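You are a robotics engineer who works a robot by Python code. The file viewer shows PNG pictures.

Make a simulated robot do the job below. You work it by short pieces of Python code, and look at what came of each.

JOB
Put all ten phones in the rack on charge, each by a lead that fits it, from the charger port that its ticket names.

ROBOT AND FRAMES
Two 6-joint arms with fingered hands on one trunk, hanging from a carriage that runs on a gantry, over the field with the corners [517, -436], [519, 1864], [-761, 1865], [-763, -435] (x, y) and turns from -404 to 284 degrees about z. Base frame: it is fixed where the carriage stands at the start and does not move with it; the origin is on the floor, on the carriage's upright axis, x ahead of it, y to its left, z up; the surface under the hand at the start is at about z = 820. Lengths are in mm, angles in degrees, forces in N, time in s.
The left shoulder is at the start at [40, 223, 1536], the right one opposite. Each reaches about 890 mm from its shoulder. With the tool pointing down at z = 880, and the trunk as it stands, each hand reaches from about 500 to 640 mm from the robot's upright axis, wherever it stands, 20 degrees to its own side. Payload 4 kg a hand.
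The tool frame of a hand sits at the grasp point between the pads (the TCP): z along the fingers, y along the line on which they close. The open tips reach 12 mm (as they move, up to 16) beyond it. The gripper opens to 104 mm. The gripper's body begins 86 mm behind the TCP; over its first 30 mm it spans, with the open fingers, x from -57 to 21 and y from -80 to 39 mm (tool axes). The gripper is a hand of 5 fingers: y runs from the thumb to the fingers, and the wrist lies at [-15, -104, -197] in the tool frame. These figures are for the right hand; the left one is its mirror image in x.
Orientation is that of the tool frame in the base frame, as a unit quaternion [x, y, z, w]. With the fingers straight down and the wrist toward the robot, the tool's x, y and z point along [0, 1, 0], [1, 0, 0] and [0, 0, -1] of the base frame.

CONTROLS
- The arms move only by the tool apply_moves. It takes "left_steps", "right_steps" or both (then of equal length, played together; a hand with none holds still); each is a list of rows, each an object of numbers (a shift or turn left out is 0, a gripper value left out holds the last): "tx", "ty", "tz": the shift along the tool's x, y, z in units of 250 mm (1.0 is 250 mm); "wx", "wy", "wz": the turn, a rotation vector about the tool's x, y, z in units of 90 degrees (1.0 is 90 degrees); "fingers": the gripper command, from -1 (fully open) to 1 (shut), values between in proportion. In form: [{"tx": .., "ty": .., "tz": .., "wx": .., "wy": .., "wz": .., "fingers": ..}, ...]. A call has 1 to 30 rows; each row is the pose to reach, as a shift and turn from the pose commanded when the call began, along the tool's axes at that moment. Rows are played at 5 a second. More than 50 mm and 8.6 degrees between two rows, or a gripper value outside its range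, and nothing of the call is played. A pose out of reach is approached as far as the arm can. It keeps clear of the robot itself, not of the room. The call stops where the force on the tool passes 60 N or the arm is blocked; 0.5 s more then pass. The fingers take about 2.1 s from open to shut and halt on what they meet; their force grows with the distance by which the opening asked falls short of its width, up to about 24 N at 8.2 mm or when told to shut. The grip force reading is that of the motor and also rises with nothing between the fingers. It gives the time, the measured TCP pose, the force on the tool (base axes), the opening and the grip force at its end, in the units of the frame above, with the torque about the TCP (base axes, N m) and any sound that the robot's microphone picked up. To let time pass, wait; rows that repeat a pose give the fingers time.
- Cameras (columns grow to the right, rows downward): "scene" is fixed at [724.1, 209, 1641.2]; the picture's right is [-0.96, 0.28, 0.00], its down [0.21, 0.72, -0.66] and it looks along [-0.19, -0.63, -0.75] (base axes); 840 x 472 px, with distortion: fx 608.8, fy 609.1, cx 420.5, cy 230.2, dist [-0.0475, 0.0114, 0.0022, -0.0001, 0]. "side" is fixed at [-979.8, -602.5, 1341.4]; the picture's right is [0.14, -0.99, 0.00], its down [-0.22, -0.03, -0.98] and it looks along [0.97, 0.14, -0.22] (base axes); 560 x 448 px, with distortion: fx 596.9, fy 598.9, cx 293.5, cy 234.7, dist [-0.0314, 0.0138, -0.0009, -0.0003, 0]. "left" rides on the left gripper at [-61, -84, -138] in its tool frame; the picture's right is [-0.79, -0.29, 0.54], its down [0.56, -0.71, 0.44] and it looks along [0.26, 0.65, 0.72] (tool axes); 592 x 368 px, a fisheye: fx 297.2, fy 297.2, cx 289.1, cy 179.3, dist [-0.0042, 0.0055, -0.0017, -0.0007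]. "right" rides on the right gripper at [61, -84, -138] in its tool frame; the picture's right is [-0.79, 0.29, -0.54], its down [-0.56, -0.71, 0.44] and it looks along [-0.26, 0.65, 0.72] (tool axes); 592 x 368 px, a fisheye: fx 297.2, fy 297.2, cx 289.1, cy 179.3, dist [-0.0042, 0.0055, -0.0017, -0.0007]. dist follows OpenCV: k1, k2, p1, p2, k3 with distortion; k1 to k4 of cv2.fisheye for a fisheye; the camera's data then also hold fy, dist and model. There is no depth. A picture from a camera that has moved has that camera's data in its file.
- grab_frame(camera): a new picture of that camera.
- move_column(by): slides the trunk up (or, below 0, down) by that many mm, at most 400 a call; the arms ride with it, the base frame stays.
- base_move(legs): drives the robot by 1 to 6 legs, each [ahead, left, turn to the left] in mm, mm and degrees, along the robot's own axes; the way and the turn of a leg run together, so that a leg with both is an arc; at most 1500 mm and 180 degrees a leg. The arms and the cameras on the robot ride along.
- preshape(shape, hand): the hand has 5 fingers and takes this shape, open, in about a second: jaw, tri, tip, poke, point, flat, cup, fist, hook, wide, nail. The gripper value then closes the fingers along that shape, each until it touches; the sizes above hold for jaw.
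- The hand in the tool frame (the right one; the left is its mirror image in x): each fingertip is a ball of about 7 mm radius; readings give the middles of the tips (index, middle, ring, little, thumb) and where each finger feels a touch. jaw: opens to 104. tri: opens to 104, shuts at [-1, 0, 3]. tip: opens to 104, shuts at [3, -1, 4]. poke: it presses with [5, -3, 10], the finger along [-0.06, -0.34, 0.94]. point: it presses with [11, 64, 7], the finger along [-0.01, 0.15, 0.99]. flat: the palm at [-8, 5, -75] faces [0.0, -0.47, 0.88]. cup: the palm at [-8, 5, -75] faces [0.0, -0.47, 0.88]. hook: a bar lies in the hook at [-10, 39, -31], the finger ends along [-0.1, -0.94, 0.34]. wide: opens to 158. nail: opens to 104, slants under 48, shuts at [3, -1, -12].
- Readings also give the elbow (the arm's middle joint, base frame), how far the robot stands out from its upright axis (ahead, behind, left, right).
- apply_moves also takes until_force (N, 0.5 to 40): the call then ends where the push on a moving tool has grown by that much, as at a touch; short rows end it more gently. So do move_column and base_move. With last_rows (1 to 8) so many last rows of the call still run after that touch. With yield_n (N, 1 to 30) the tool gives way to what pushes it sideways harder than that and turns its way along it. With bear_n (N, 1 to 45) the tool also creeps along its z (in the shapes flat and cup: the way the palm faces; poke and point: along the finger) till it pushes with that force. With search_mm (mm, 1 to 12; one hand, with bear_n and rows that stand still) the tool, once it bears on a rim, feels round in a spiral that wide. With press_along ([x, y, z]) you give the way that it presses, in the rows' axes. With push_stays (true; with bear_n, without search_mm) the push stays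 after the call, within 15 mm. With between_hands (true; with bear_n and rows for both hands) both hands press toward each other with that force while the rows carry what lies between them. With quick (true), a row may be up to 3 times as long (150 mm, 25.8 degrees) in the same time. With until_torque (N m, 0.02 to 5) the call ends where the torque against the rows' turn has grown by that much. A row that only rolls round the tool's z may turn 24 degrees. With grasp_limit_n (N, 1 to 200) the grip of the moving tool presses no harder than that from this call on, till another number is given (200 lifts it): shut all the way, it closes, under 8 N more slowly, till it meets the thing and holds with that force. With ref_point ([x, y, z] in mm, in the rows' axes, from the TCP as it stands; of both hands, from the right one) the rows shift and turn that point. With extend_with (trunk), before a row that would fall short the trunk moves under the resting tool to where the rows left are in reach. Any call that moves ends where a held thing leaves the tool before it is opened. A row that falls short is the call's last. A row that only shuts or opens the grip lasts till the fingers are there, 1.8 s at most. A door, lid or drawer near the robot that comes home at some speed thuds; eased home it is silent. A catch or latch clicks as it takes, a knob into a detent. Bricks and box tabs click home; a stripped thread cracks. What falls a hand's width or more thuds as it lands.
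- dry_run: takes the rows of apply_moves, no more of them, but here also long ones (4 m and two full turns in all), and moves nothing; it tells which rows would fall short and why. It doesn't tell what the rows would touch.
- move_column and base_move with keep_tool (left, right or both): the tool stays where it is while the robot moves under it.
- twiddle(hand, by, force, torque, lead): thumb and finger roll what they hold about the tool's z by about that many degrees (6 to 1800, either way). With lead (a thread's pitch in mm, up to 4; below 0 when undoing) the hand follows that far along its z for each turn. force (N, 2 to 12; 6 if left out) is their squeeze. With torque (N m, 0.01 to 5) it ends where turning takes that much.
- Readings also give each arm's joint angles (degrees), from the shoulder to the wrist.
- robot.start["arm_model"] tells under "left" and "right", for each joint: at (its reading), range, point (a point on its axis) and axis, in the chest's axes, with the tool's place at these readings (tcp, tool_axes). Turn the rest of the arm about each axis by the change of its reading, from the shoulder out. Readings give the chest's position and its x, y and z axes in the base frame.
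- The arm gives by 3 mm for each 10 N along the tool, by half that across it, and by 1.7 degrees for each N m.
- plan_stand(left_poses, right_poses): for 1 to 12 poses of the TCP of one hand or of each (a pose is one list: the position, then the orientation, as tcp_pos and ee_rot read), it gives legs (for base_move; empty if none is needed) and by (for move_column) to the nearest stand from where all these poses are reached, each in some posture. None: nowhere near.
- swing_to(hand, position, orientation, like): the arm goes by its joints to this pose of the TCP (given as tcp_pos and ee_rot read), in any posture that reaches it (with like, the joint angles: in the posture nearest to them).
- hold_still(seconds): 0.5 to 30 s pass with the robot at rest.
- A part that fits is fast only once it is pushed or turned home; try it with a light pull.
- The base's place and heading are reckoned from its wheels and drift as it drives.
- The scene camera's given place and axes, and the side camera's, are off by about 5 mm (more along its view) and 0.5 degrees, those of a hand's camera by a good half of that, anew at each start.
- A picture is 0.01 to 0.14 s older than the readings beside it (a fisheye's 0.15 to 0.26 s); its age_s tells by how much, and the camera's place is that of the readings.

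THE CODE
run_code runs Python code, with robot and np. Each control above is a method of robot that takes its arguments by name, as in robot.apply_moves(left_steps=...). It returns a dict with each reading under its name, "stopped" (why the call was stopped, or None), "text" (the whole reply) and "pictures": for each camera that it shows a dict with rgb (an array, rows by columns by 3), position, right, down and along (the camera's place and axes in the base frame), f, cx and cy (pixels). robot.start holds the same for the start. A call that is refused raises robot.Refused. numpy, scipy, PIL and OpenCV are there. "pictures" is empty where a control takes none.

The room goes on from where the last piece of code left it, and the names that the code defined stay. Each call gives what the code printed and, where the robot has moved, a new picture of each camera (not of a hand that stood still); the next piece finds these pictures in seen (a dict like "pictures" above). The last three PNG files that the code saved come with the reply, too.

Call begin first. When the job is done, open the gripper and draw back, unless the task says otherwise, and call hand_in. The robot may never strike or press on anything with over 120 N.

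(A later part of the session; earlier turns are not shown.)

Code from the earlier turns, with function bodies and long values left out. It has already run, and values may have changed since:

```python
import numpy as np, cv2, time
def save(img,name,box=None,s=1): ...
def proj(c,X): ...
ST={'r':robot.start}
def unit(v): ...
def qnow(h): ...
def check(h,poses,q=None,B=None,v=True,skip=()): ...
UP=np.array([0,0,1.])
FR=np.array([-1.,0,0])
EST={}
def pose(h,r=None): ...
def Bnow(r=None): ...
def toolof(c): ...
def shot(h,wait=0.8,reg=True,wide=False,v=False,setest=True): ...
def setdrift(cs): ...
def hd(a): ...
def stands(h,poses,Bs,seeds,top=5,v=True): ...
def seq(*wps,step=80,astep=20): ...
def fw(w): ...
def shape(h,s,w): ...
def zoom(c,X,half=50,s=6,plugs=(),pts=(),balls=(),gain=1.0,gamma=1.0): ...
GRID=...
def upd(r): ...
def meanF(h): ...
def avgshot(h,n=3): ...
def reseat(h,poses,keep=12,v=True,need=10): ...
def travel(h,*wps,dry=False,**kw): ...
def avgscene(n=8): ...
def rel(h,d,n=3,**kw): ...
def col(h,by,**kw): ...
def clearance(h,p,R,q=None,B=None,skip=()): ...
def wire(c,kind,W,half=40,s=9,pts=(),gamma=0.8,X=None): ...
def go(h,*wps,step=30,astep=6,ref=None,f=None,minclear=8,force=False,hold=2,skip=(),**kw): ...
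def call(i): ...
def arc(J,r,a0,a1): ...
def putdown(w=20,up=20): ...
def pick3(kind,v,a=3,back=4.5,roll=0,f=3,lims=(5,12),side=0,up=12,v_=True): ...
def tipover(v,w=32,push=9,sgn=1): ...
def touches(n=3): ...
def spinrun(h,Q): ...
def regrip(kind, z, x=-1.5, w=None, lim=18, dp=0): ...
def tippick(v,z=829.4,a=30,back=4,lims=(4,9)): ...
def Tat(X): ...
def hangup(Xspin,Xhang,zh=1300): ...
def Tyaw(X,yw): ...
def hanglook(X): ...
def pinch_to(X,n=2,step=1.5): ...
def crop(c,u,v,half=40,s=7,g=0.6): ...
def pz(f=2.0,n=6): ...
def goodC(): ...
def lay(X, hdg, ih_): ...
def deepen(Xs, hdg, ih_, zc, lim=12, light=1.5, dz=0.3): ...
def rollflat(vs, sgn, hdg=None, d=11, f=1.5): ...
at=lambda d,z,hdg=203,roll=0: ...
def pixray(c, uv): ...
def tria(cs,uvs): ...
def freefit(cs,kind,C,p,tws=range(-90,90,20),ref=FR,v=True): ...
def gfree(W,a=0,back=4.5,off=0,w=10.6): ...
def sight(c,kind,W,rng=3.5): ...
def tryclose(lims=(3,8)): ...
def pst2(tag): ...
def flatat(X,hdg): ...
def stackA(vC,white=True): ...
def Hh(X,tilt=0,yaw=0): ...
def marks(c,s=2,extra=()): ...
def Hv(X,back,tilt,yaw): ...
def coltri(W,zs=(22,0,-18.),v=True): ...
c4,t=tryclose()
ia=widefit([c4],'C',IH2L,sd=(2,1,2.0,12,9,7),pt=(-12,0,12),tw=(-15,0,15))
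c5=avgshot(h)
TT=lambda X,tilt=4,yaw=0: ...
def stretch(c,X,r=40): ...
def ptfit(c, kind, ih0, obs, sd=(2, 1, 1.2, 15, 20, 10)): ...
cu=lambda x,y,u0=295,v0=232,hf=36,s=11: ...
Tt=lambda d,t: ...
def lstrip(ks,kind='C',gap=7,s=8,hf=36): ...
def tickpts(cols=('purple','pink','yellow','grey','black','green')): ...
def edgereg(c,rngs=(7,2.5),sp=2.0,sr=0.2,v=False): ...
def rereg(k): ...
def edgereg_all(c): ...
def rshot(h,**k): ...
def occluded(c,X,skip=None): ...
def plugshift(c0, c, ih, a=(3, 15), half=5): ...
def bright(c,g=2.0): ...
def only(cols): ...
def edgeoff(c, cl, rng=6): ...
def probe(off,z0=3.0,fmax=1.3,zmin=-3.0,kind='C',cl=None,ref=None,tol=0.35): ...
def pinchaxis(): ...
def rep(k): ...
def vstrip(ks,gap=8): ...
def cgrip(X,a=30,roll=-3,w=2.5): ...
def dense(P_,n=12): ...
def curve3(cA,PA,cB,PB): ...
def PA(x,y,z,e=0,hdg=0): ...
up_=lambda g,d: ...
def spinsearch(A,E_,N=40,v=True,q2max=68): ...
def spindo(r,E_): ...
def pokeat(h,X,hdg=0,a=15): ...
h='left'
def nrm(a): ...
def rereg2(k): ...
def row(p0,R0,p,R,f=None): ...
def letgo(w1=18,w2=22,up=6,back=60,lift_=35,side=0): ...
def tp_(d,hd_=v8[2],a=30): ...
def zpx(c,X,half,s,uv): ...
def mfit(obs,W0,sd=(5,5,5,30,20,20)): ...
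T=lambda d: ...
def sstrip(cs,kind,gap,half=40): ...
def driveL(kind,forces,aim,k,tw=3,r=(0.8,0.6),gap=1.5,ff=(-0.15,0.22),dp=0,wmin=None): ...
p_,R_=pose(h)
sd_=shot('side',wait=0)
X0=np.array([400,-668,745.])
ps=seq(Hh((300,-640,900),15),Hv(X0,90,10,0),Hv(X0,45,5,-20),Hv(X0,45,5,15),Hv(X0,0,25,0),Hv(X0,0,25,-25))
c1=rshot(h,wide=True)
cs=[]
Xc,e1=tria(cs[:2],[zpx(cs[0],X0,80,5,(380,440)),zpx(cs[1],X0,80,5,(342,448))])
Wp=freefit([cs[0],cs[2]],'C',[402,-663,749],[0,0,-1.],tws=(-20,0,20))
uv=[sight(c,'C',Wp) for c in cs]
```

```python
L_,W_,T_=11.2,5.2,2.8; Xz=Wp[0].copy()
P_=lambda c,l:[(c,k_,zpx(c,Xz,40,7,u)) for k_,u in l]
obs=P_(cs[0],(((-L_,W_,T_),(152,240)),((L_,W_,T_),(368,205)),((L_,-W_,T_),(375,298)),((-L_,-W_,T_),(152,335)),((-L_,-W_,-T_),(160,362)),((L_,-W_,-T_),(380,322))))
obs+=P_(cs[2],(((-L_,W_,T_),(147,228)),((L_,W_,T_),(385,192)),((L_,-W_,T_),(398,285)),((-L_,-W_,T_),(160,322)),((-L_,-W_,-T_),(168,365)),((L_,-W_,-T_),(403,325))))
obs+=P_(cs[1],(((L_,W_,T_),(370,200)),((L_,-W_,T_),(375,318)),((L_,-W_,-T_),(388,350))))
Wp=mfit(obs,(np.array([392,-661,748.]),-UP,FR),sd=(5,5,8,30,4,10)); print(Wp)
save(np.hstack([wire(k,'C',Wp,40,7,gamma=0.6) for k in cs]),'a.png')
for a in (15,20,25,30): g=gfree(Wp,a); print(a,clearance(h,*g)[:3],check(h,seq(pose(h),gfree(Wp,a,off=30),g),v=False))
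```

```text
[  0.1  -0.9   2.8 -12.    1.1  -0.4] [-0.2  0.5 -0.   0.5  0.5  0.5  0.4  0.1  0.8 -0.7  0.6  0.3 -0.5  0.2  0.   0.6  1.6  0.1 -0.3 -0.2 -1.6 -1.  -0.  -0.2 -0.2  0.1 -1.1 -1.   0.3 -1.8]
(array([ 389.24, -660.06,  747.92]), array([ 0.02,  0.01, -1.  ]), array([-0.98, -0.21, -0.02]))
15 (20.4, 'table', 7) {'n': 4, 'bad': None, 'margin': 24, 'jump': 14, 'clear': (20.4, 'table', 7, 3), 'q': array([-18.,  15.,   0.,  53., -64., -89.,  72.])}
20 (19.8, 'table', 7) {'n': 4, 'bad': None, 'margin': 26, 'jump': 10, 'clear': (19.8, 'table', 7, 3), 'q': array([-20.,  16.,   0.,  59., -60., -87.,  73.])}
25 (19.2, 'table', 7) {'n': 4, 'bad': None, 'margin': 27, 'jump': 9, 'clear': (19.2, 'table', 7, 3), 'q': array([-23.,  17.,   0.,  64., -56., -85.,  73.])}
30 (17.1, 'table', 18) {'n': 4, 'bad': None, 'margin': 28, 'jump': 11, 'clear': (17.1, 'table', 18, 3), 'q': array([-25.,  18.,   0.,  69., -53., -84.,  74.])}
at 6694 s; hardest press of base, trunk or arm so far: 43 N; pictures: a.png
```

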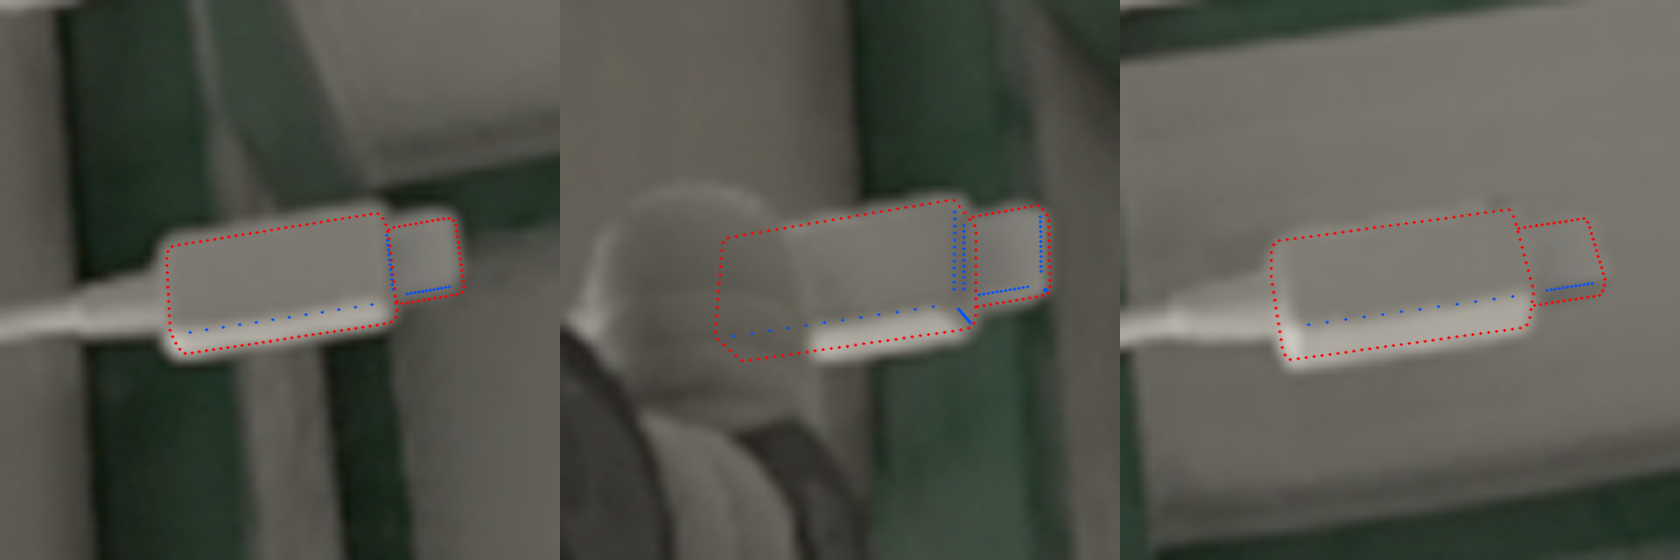

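```python
def coltri2(W,kind='C',zs=(-4.,0,15,30,45)):
    cs=[]; z0=0
    for z in zs:
        col(h,z-z0); z0=z; upd(robot.hold_still(seconds=0.8)); c=avgshot(h); cs.append(c)
    col(h,-z0); upd(robot.hold_still(seconds=0.8))
    uv=[sight(c,kind,W) for c in cs]; X1,e1=tria(cs,[u_[0] for u_ in uv]); W1=(X1,W[1],W[2]); uv=[sight(c,kind,W1,rng=1.5) for c in cs]; X1,e1=tria(cs,[u_[0] for u_ in uv])
    P0=np.mean([c['position']-z*UP for c,z in zip(cs,zs)],0); cs2=[dict(c,position=P0+z*UP,right=cs[1]['right'],down=cs[1]['down'],along=cs[1]['along']) for c,z in zip(cs,zs)]
    X2,e2=tria(cs2,[u_[0] for u_ in uv]); tl=toolof(cs2[1]); it=lambda X:np.round(tl[1].T@(X-tl[0]),1)
    print('z read',[round(float(c['position'][2]-cs[1]['position'][2]),1) for c in cs],'read',it(X1),e1,'cmd',it(X2),e2,[round(float(u_[1]),2) for u_ in uv],np.round(X1,1),np.round(X2,1))
    save(np.hstack([wire(k,kind,(X2,W[1],W[2]),30,6,gamma=0.7) for k in cs2]),'a.png'); return (X2,W[1],W[2]),tl,cs
go(h,gfree(Wp,27,off=40),gfree(Wp,27,off=22),step=8,minclear=0); upd(robot.hold_still(seconds=1.2))
Wq,tl,cs=coltri2(Wp)
```

```text
z read [-3.9, 0.0, 15.8, 29.7, 44.5] read [-8.8 -2.3 12.5] [[-0.4, 1.6], [-0.2, -0.1], [1.2, -1.3], [-0.5, -0.2], [-0.2, 0.0]] cmd [-8.8 -2.  13.1] [[0.3, 1.6], [0.0, -0.2], [0.0, -0.3], [-0.8, -0.4], [0.5, -0.6]] [0.23, 0.26, 0.28, 0.28, 0.29] [ 391.2 -660.   747.2] [ 391.8 -660.2  747.1]
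at 6711 s; hardest press of base, trunk or arm so far: 43 N; pictures: scene, left, side, a.png
```

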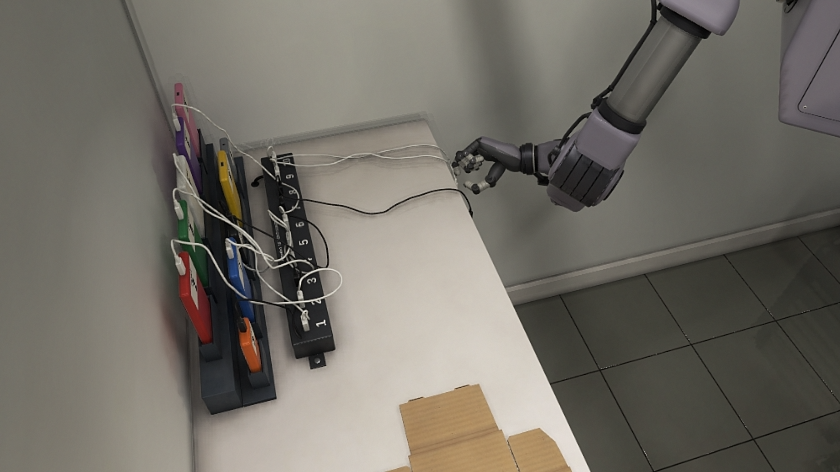

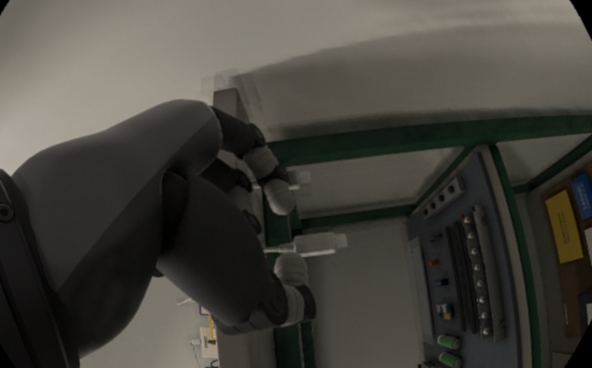

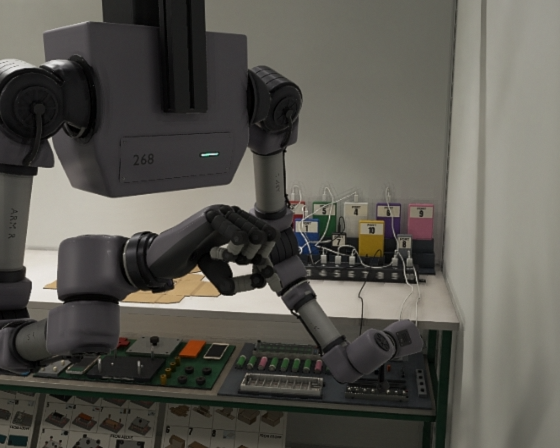

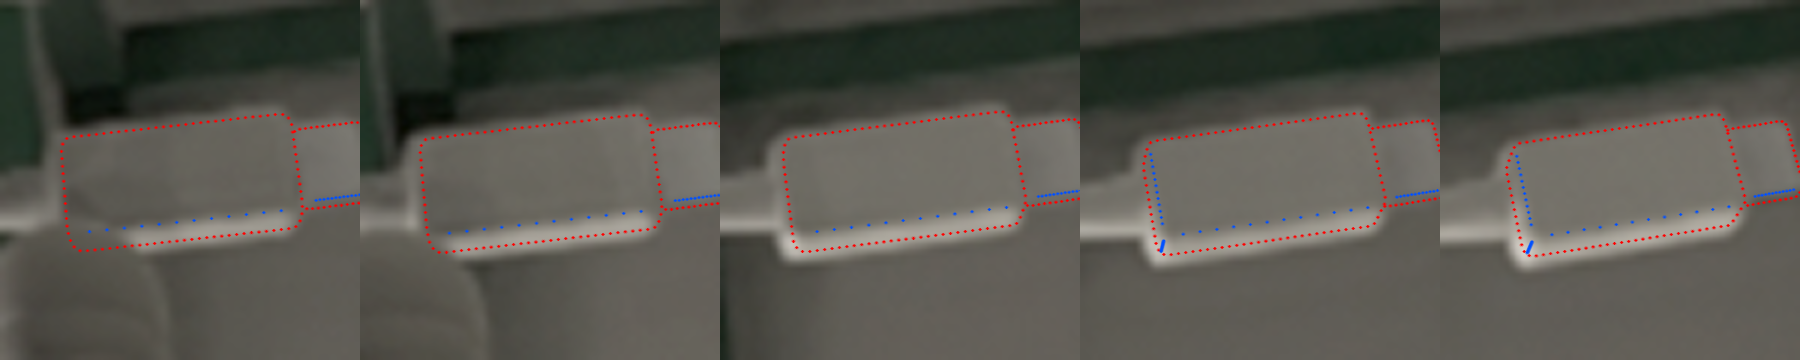

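```python
Xp=Wq[0]; C_=tl[1].T@(Xp-tl[0]); goal=np.array([-5.2,-0.2,-4.0]); d=C_-goal; print(d)
rel(h,tl[1]@d,n=8); upd(robot.hold_still(seconds=1.5)); c3=avgshot(h,4); tl3=toolof(c3); print('now',tl3[1].T@(Xp-tl3[0]),meanF(h),ST['r'].get(h+'_touch'),ST['r'][h+'_fingertips'][::4])
s1=avgscene(); tp1=np.array(c3['tips']); m=tp1.mean(0)
save(np.hstack([zoom(c3,m,45,8,pts=[m],balls=tp1,gamma=0.7),zoom(s1,m,30,12,pts=[m,tp1[0],tp1[1],Xp],gamma=0.8)]),'a.png')
```

```text
[-3.57 -1.81 17.11]
now [-4.91 -0.5  -4.1 ] [-0.08  0.25 -0.07] None [[-7.5, 18.1, -11.6], [0.1, -19.4, -13.1]]
at 6717 s; hardest press of base, trunk or arm so far: 43 N; pictures: scene, left, side, a.png
```

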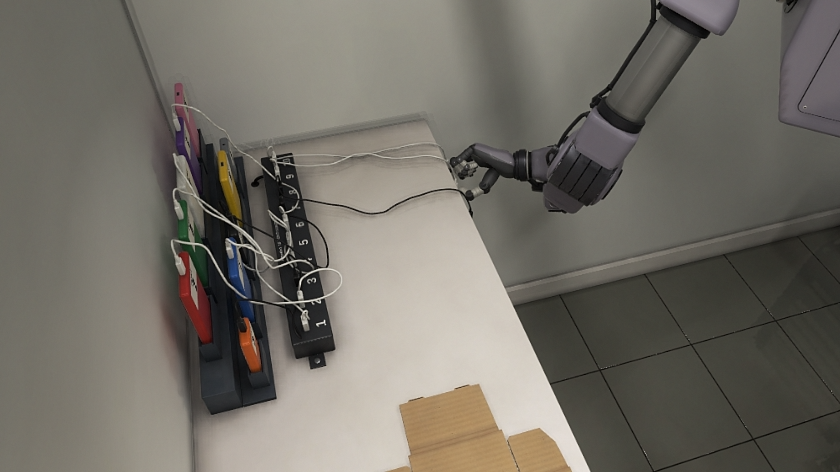

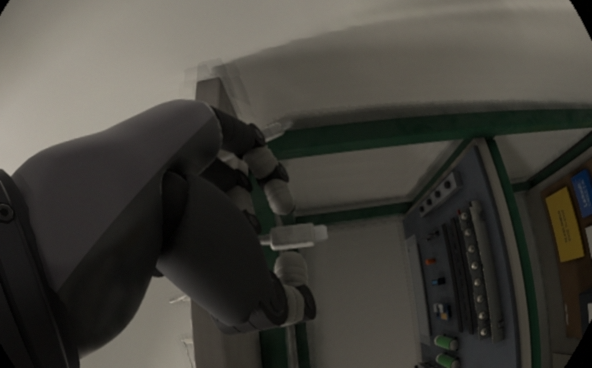

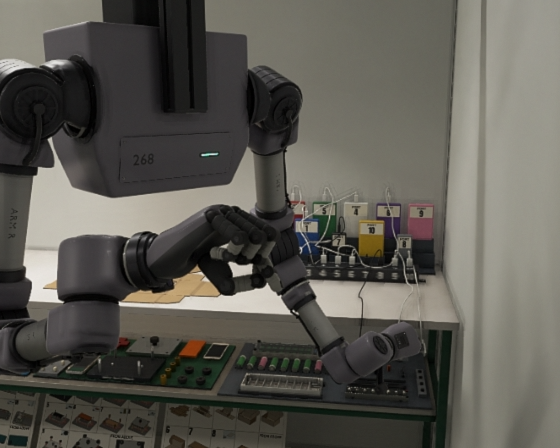

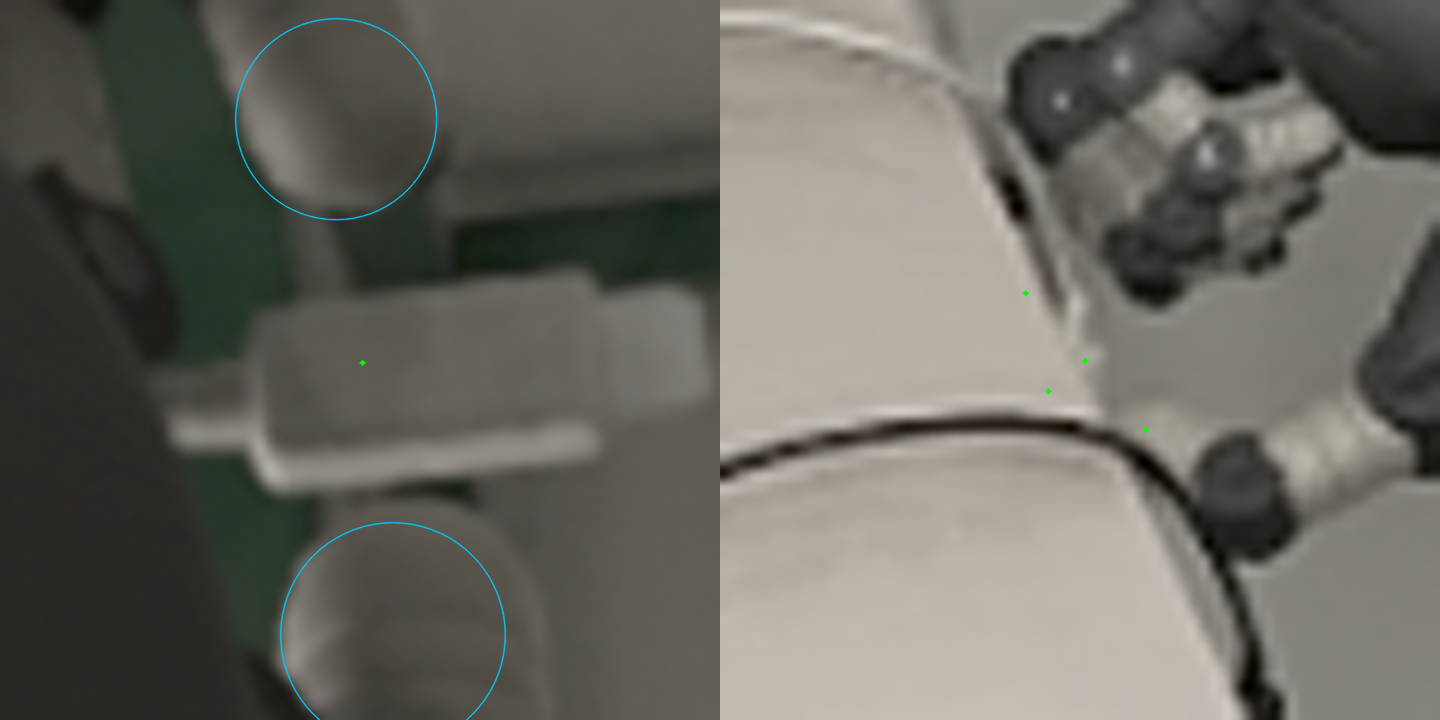

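```python
print(c4['ft'][::4],c5['ft'][::4],ia)
save(np.hstack([crop(k,295,234,36,8,0.7) for k in (c3,c4,c5)]),'a.png')
```

```text
[[-6.1, 6.0, -12.7], [0.9, -8.8, -14.1]] [[-6.1, 4.6, -12.7], [-0.3, -8.8, -14.0]] (array([ -9.06,  -2.78, -14.1 ]), array([-0.93, -0.31,  0.2 ]), array([-0.17, -0.11, -0.98]))
at 6717 s; hardest press of base, trunk or arm so far: 43 N; pictures: a.png
```

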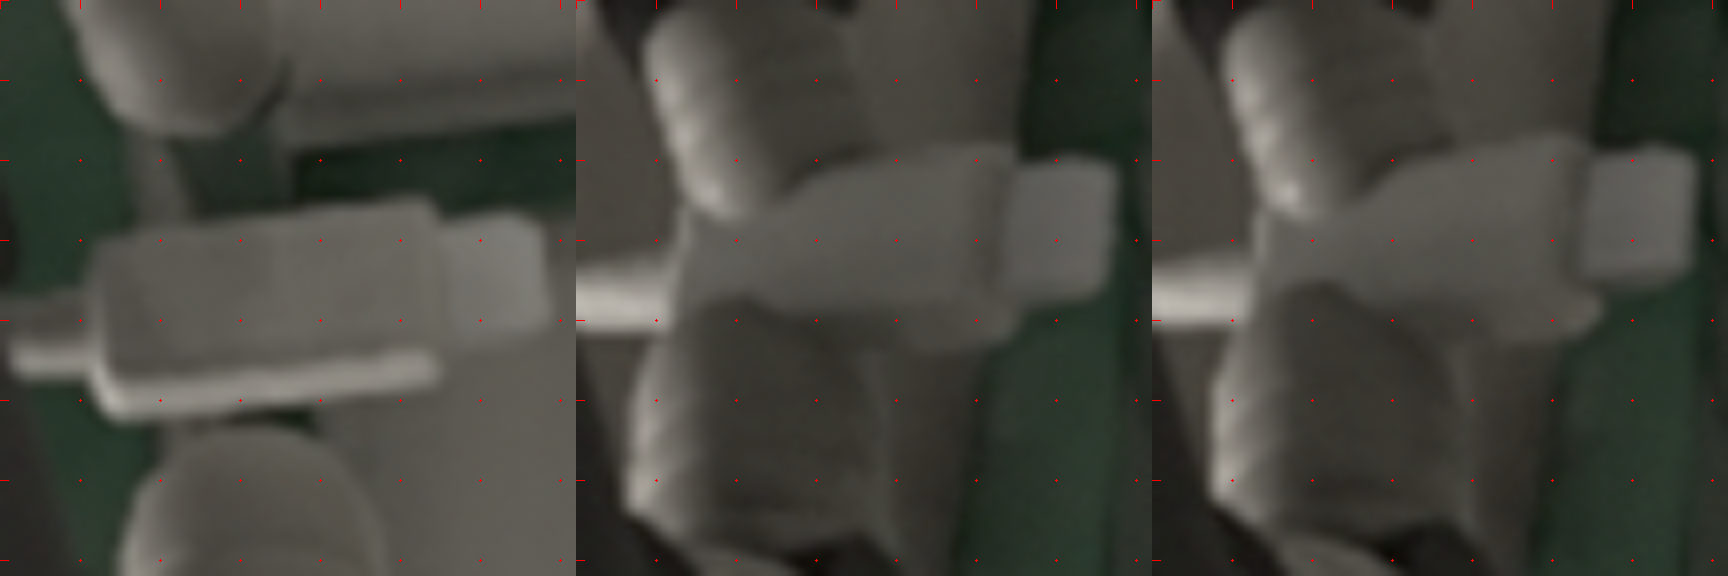

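```python
rel(h,pose(h)[1]@np.array([0.5,-1.0,0.9]),n=2); upd(robot.hold_still(seconds=1.2)); ks=[avgshot(h,2)]
for w_ in (16,12,8):
    upd(robot.apply_moves(**{h+'_steps':[{'fingers':fw(w_)}]*3},grasp_limit_n=3)); upd(robot.hold_still(seconds=0.8)); ks.append(avgshot(h,2)); print(w_,*touches(1))
save(np.hstack([crop(k,295,232,40,6,0.7) for k in ks])[:,:1900],'a.png')
```

```text
16 None None 15.8 [[-7.0, 15.0, -11.2], [0.4, -16.6, -13.3]]
12 None None 11.4 [[-7.3, 11.9, -11.2], [-0.5, -14.0, -13.0]]
8 None None 8.7 [[-7.0, 10.7, -10.5], [-0.3, -11.9, -13.2]]
at 6733 s; hardest press of base, trunk or arm so far: 43 N; pictures: scene, left, side, a.png
```

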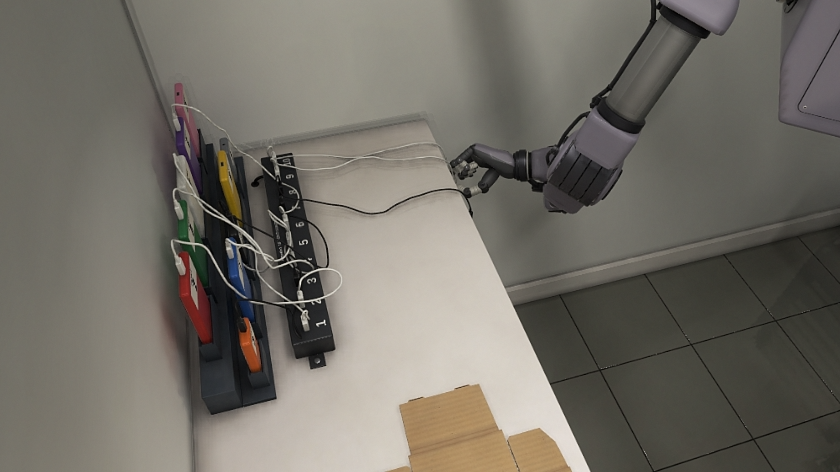

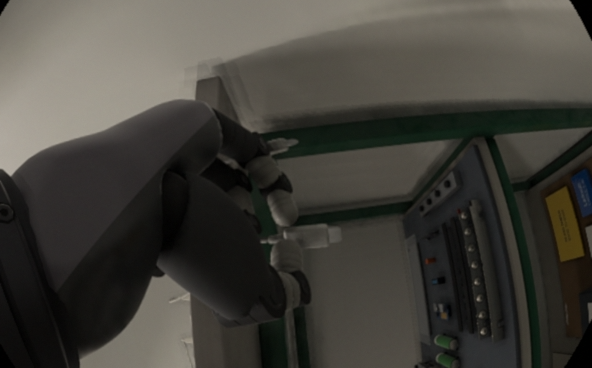

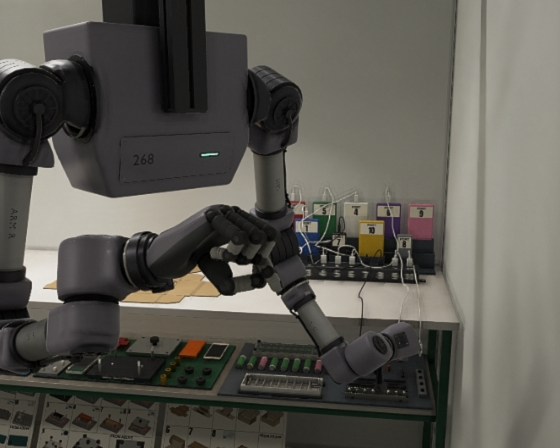

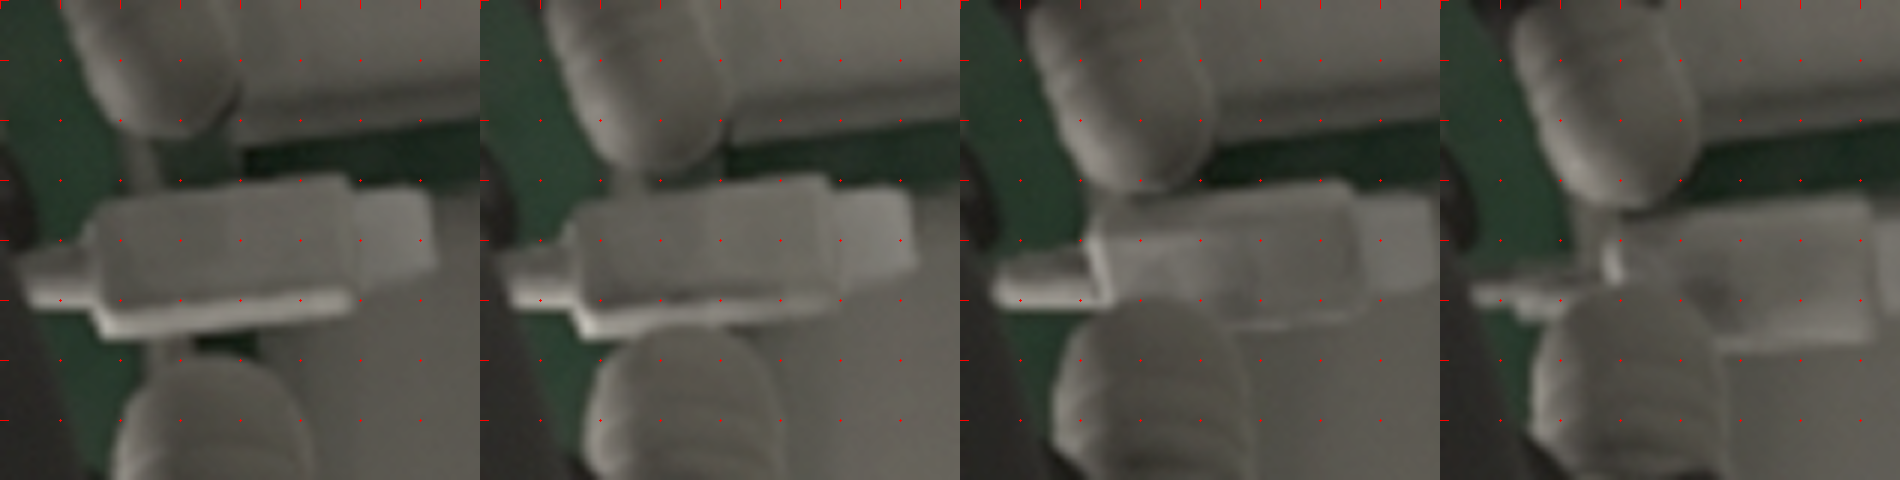

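```python
upd(robot.apply_moves(**{h+'_steps':[{'fingers':fw(w_)} for w_ in (10,12,14,18,24,24,24)]})); EST[h]=None; upd(robot.hold_still(seconds=3)); c3=avgshot(h); upd(robot.hold_still(seconds=1.3)); c3b=avgshot(h)
s1=avgscene(); tp1=np.array(c3b['tips']); m=tp1.mean(0)
save(np.hstack([crop(k,295,232,40,7,0.7) for k in (c3,c3b)]+[zoom(s1,m,28,10,pts=[m,tp1[0],tp1[1]],gamma=0.8)]),'a.png')
```

```text
at 6745 s; hardest press of base, trunk or arm so far: 43 N; pictures: scene, left, side, a.png
```

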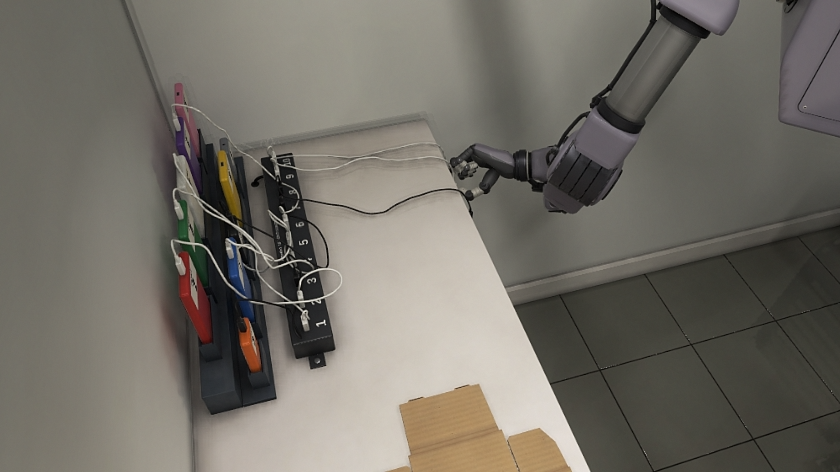

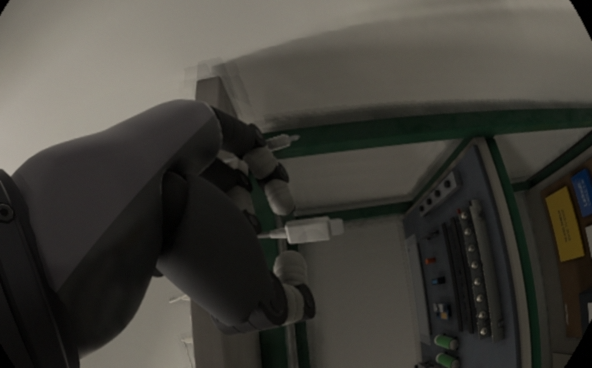

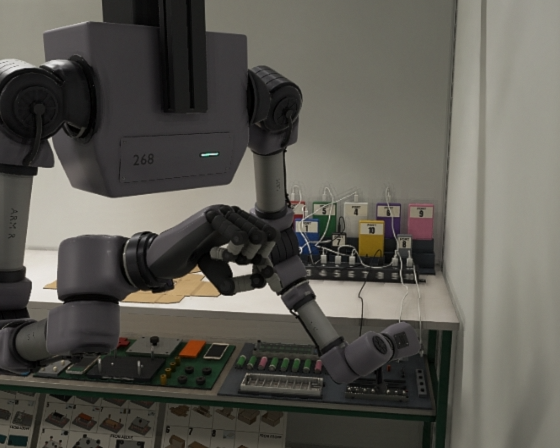

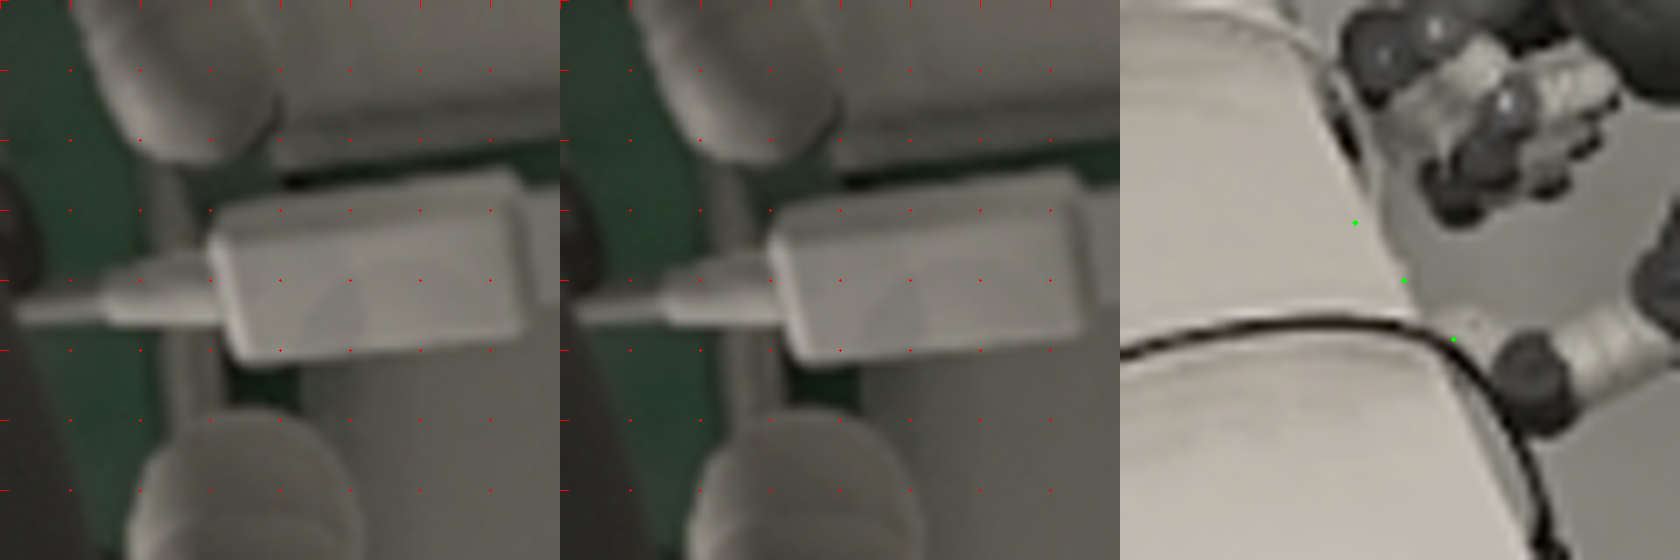

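```python
p_,R_=pose(h); go(h,(p_-28*R_[:,2]*[1,1,0],R_),step=5,minclear=0); upd(robot.hold_still(seconds=1.5)); cA=avgshot(h,4)
W1=(np.array([389,-662,738.]),-UP,hd(145))
for a in (15,22,27): g=gfree(W1,a); print(a,clearance(h,*g)[:3],check(h,seq(pose(h),gfree(W1,a,off=30),g),v=False))
go(h,gfree(W1,25,off=45),gfree(W1,25,off=30),step=8,minclear=0); upd(robot.hold_still(seconds=1.5)); cB=avgshot(h,4)
save(np.hstack([zoom(k,W1[0],40,9,gamma=0.7) for k in (cA,cB)]),'a.png')
```

```text
15 (7.6, 'table', 10) {'n': 5, 'bad': None, 'margin': 28, 'jump': 16, 'clear': (7.6, 'table', 10, 4), 'q': array([ -36.,   21.,    0.,   54., -103.,  -66.,   99.])}
22 (7.8, 'table', 10) {'n': 5, 'bad': None, 'margin': 24, 'jump': 15, 'clear': (7.8, 'table', 10, 4), 'q': array([-40.,  23.,   0.,  61., -99., -60., 100.])}
27 (7.8, 'table', 10) {'n': 5, 'bad': None, 'margin': 21, 'jump': 14, 'clear': (7.8, 'table', 10, 4), 'q': array([-42.,  24.,   0.,  65., -95., -56., 100.])}
at 6756 s; hardest press of base, trunk or arm so far: 43 N; pictures: scene, left, side, a.png
```

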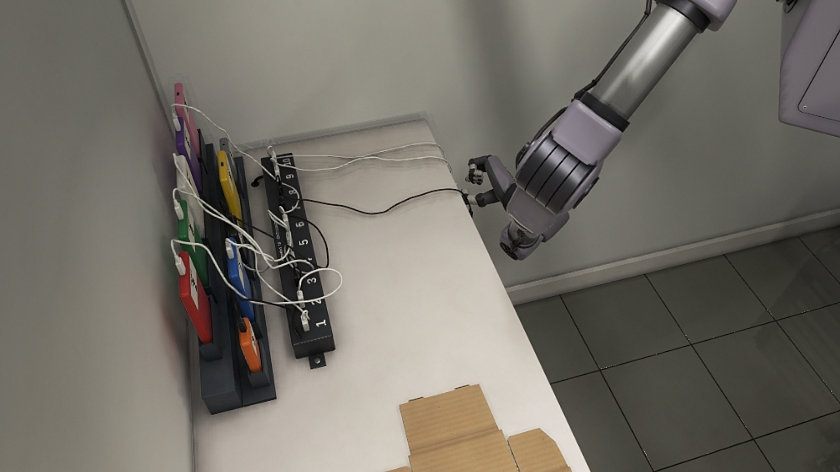

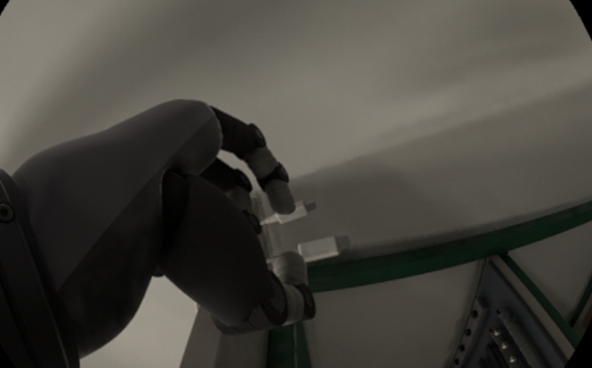

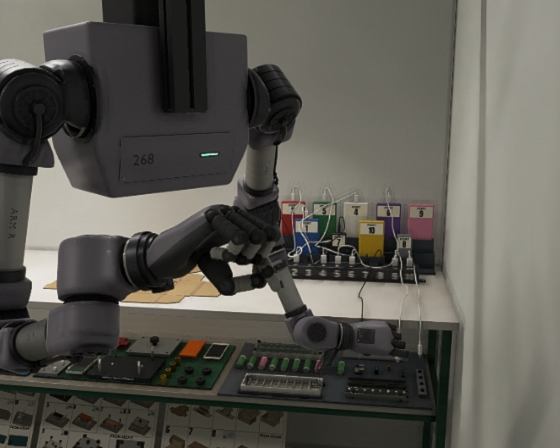

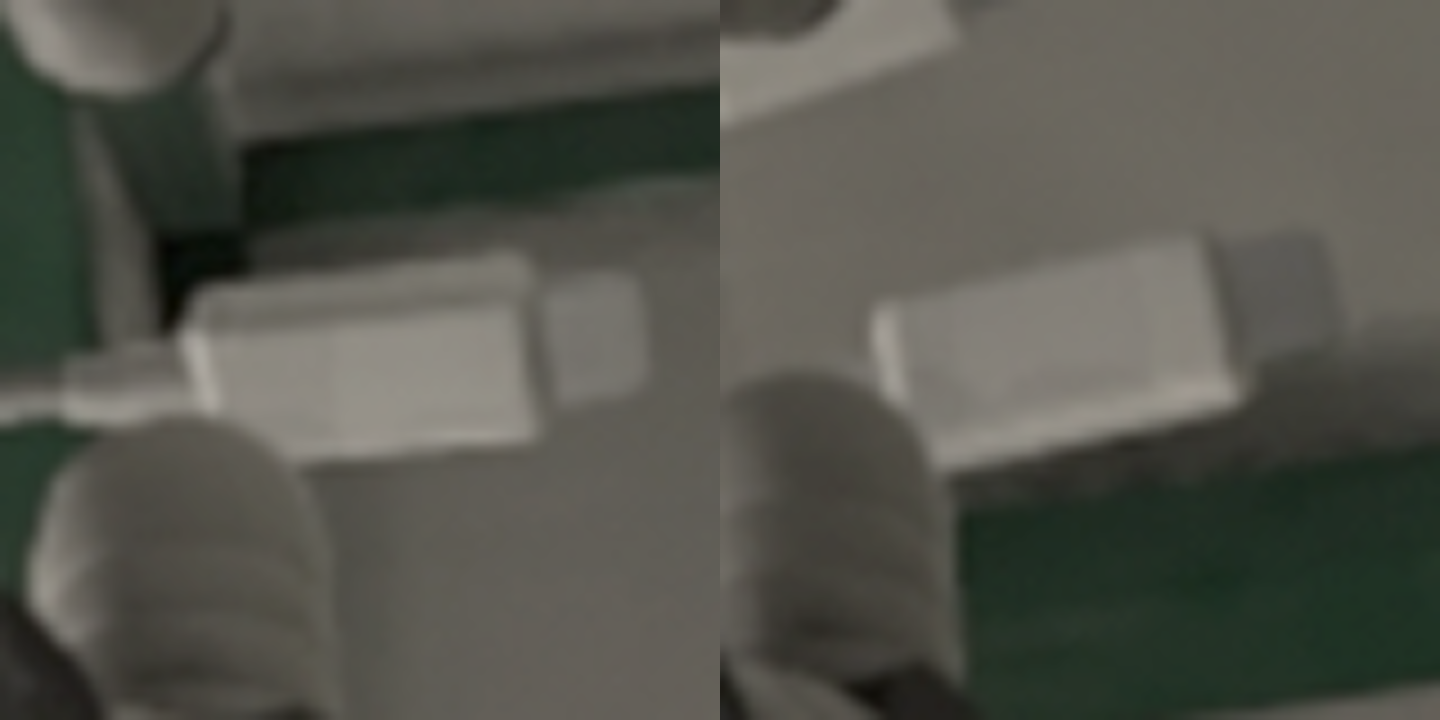

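```python
Xz=W1[0].copy(); P_=lambda c,l:[(c,k_,zpx(c,Xz,40,9,u)) for k_,u in l]; L_,W_,T_=11.4,5.5,3.0
obs=P_(cA,(((-L_,W_,T_),(203,335)),((L_,W_,T_),(522,303)),((L_,-W_,T_),(538,440)),((-L_,W_,-T_),(200,285)),((L_,W_,-T_),(525,255))))
obs+=P_(cB,(((-L_,W_,T_),(172,303)),((L_,W_,T_),(483,235)),((L_,-W_,T_),(512,378)),((L_,-W_,-T_),(520,405))))
Wp=mfit(obs,W1,sd=(8,8,8,30,6,6)); print(Wp,np.degrees(np.arctan2(Wp[2][1],Wp[2][0])))
save(np.hstack([wire(k,'C',Wp,40,9,gamma=0.7) for k in (cA,cB)]),'a.png')
```

```text
[-0.1  0.4  0.9  5.1 -9.   2.1] [-3.  -0.6 -0.4 -0.2  0.1  0.3 -1.   0.  -0.2  0.1 -0.3  0.   2.6 -1.   3.1  1.   3.3  0.1]
(array([ 388.04, -661.85,  738.12]), array([-0.15,  0.07, -0.99]), array([-0.75,  0.64,  0.15])) 139.7437948846519
at 6756 s; hardest press of base, trunk or arm so far: 43 N; pictures: a.png
```

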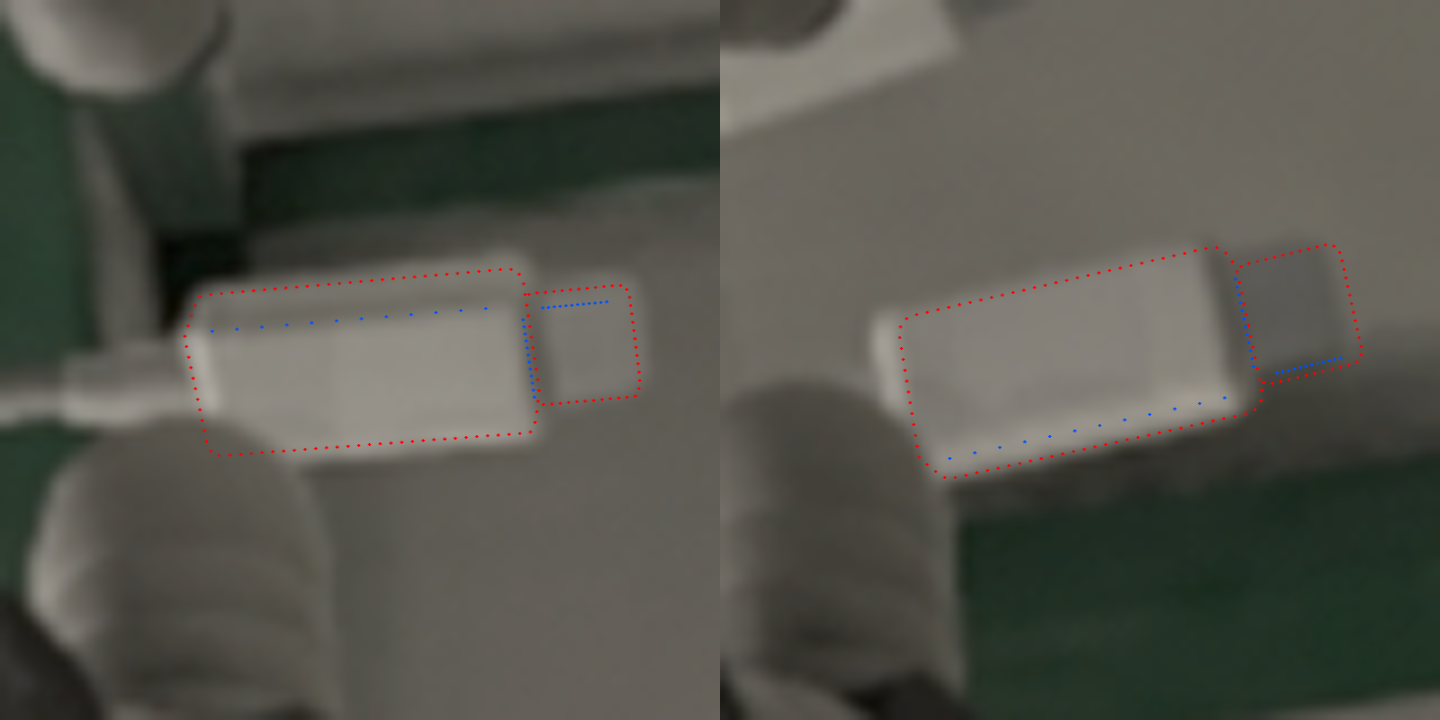

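```python
p_=unit([-0.08,0.04,-1]); n_=hd(141); Wp=(np.array([388.0,-661.9,739.3]),p_,unit(n_-p_*(p_@n_)))
go(h,gfree(Wp,24,off=24),step=6,minclear=0); upd(robot.hold_still(seconds=1.2))
print([round(clearance(h,pose(h)[0]+[0,0,z],pose(h)[1])[0]) for z in (0,20,40)])
Wq,tl,cs=coltri2(Wp,zs=(3.,0,14,28,42))
```

```text
[22, 22, 22]
z read [3.2, 0.0, 14.1, 28.3, 42.1] read [-8.2 -3.5 12.1] [[0.7, 1.3], [-1.0, -0.4], [0.6, -0.8], [-0.1, -0.7], [-0.1, 0.5]] cmd [-8.3 -3.5 11.8] [[0.4, -0.1], [-0.7, 0.3], [0.5, -0.2], [-0.2, -0.0], [-0.1, 0.1]] [0.26, 0.23, 0.26, 0.23, 0.26] [ 388.3 -661.4  740. ] [ 388.  -661.3  740. ]
at 6772 s; hardest press of base, trunk or arm so far: 43 N; pictures: scene, left, side, a.png
```

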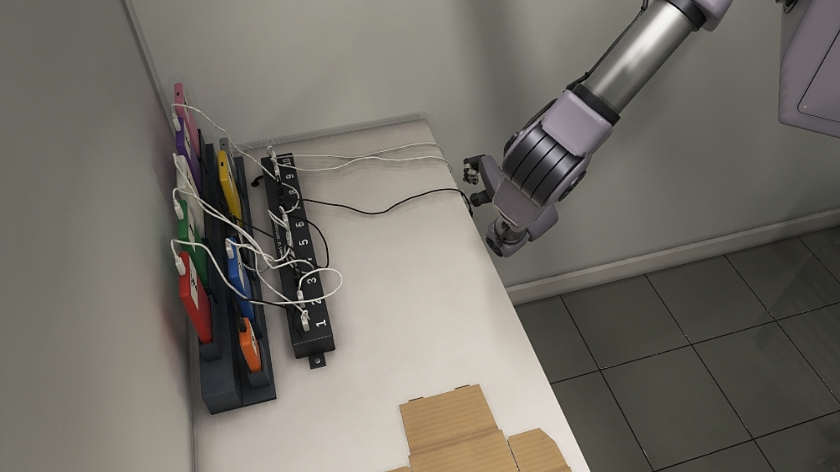

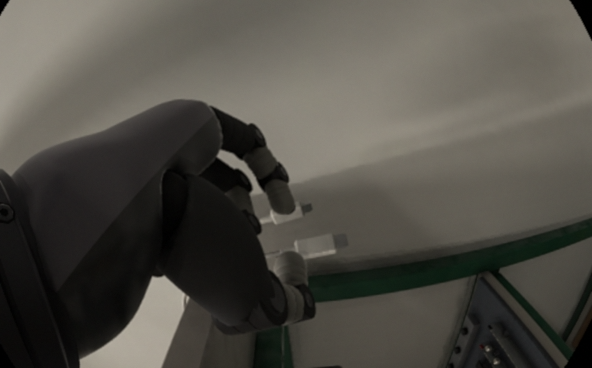

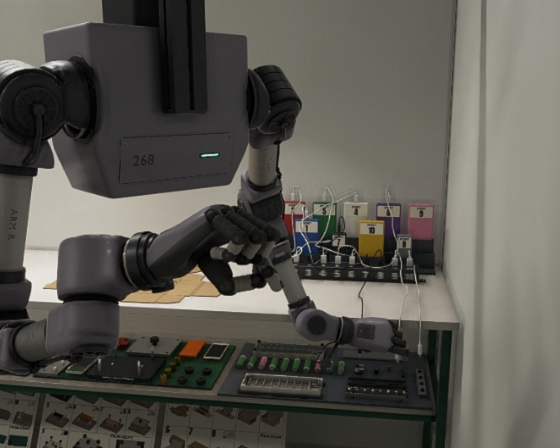

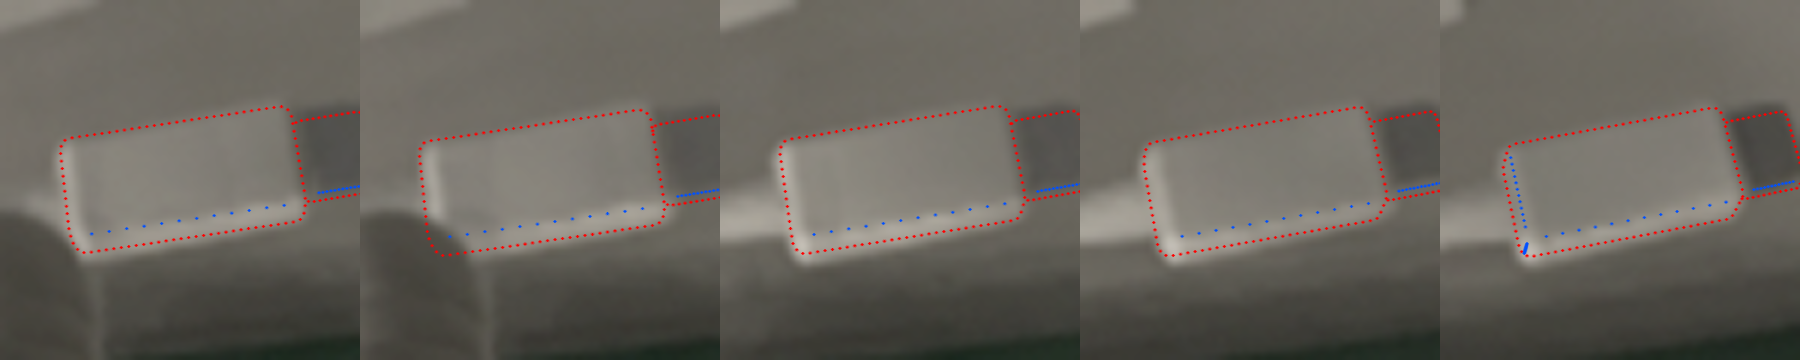

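```python
Xp=Wq[0]; C_=tl[1].T@(Xp-tl[0]); goal=np.array([-6.8,-2.3,-9.3]); d=C_-goal; print(d)
rel(h,tl[1]@d,n=8); upd(robot.hold_still(seconds=1.5)); c3=avgshot(h,3); tl3=toolof(c3); u_,s_,x_=sight(c3,'C',Wq); print('now',tl3[1].T@(Xp-tl3[0]),u_,x_,proj(c3,tl3[0]+tl3[1]@goal),ST['r'].get(h+'_touch'))
ks=[c3]
for w_ in (17,13):
    upd(robot.apply_moves(**{h+'_steps':[{'fingers':fw(w_)}]*3},grasp_limit_n=3)); upd(robot.hold_still(seconds=0.8)); ks.append(avgshot(h,2)); print(w_,*touches(1))
save(np.hstack([crop(k,295,232,40,7,0.7) for k in ks])[:,:1900],'a.png')
```

```text
[-1.54 -1.18 21.14]
now [-1.78 -3.41 -4.62] [293.35 243.9 ] [-0.07  1.6 ] [292.59 235.19] None
17 None None 15.9 [[-7.0, 13.6, -12.6], [-0.1, -15.3, -11.8]]
13 None None 13.3 [[-7.2, 13.4, -12.5], [-0.8, -14.3, -13.2]]
at 6783 s; hardest press of base, trunk or arm so far: 43 N; pictures: scene, right, left, side, a.png
```

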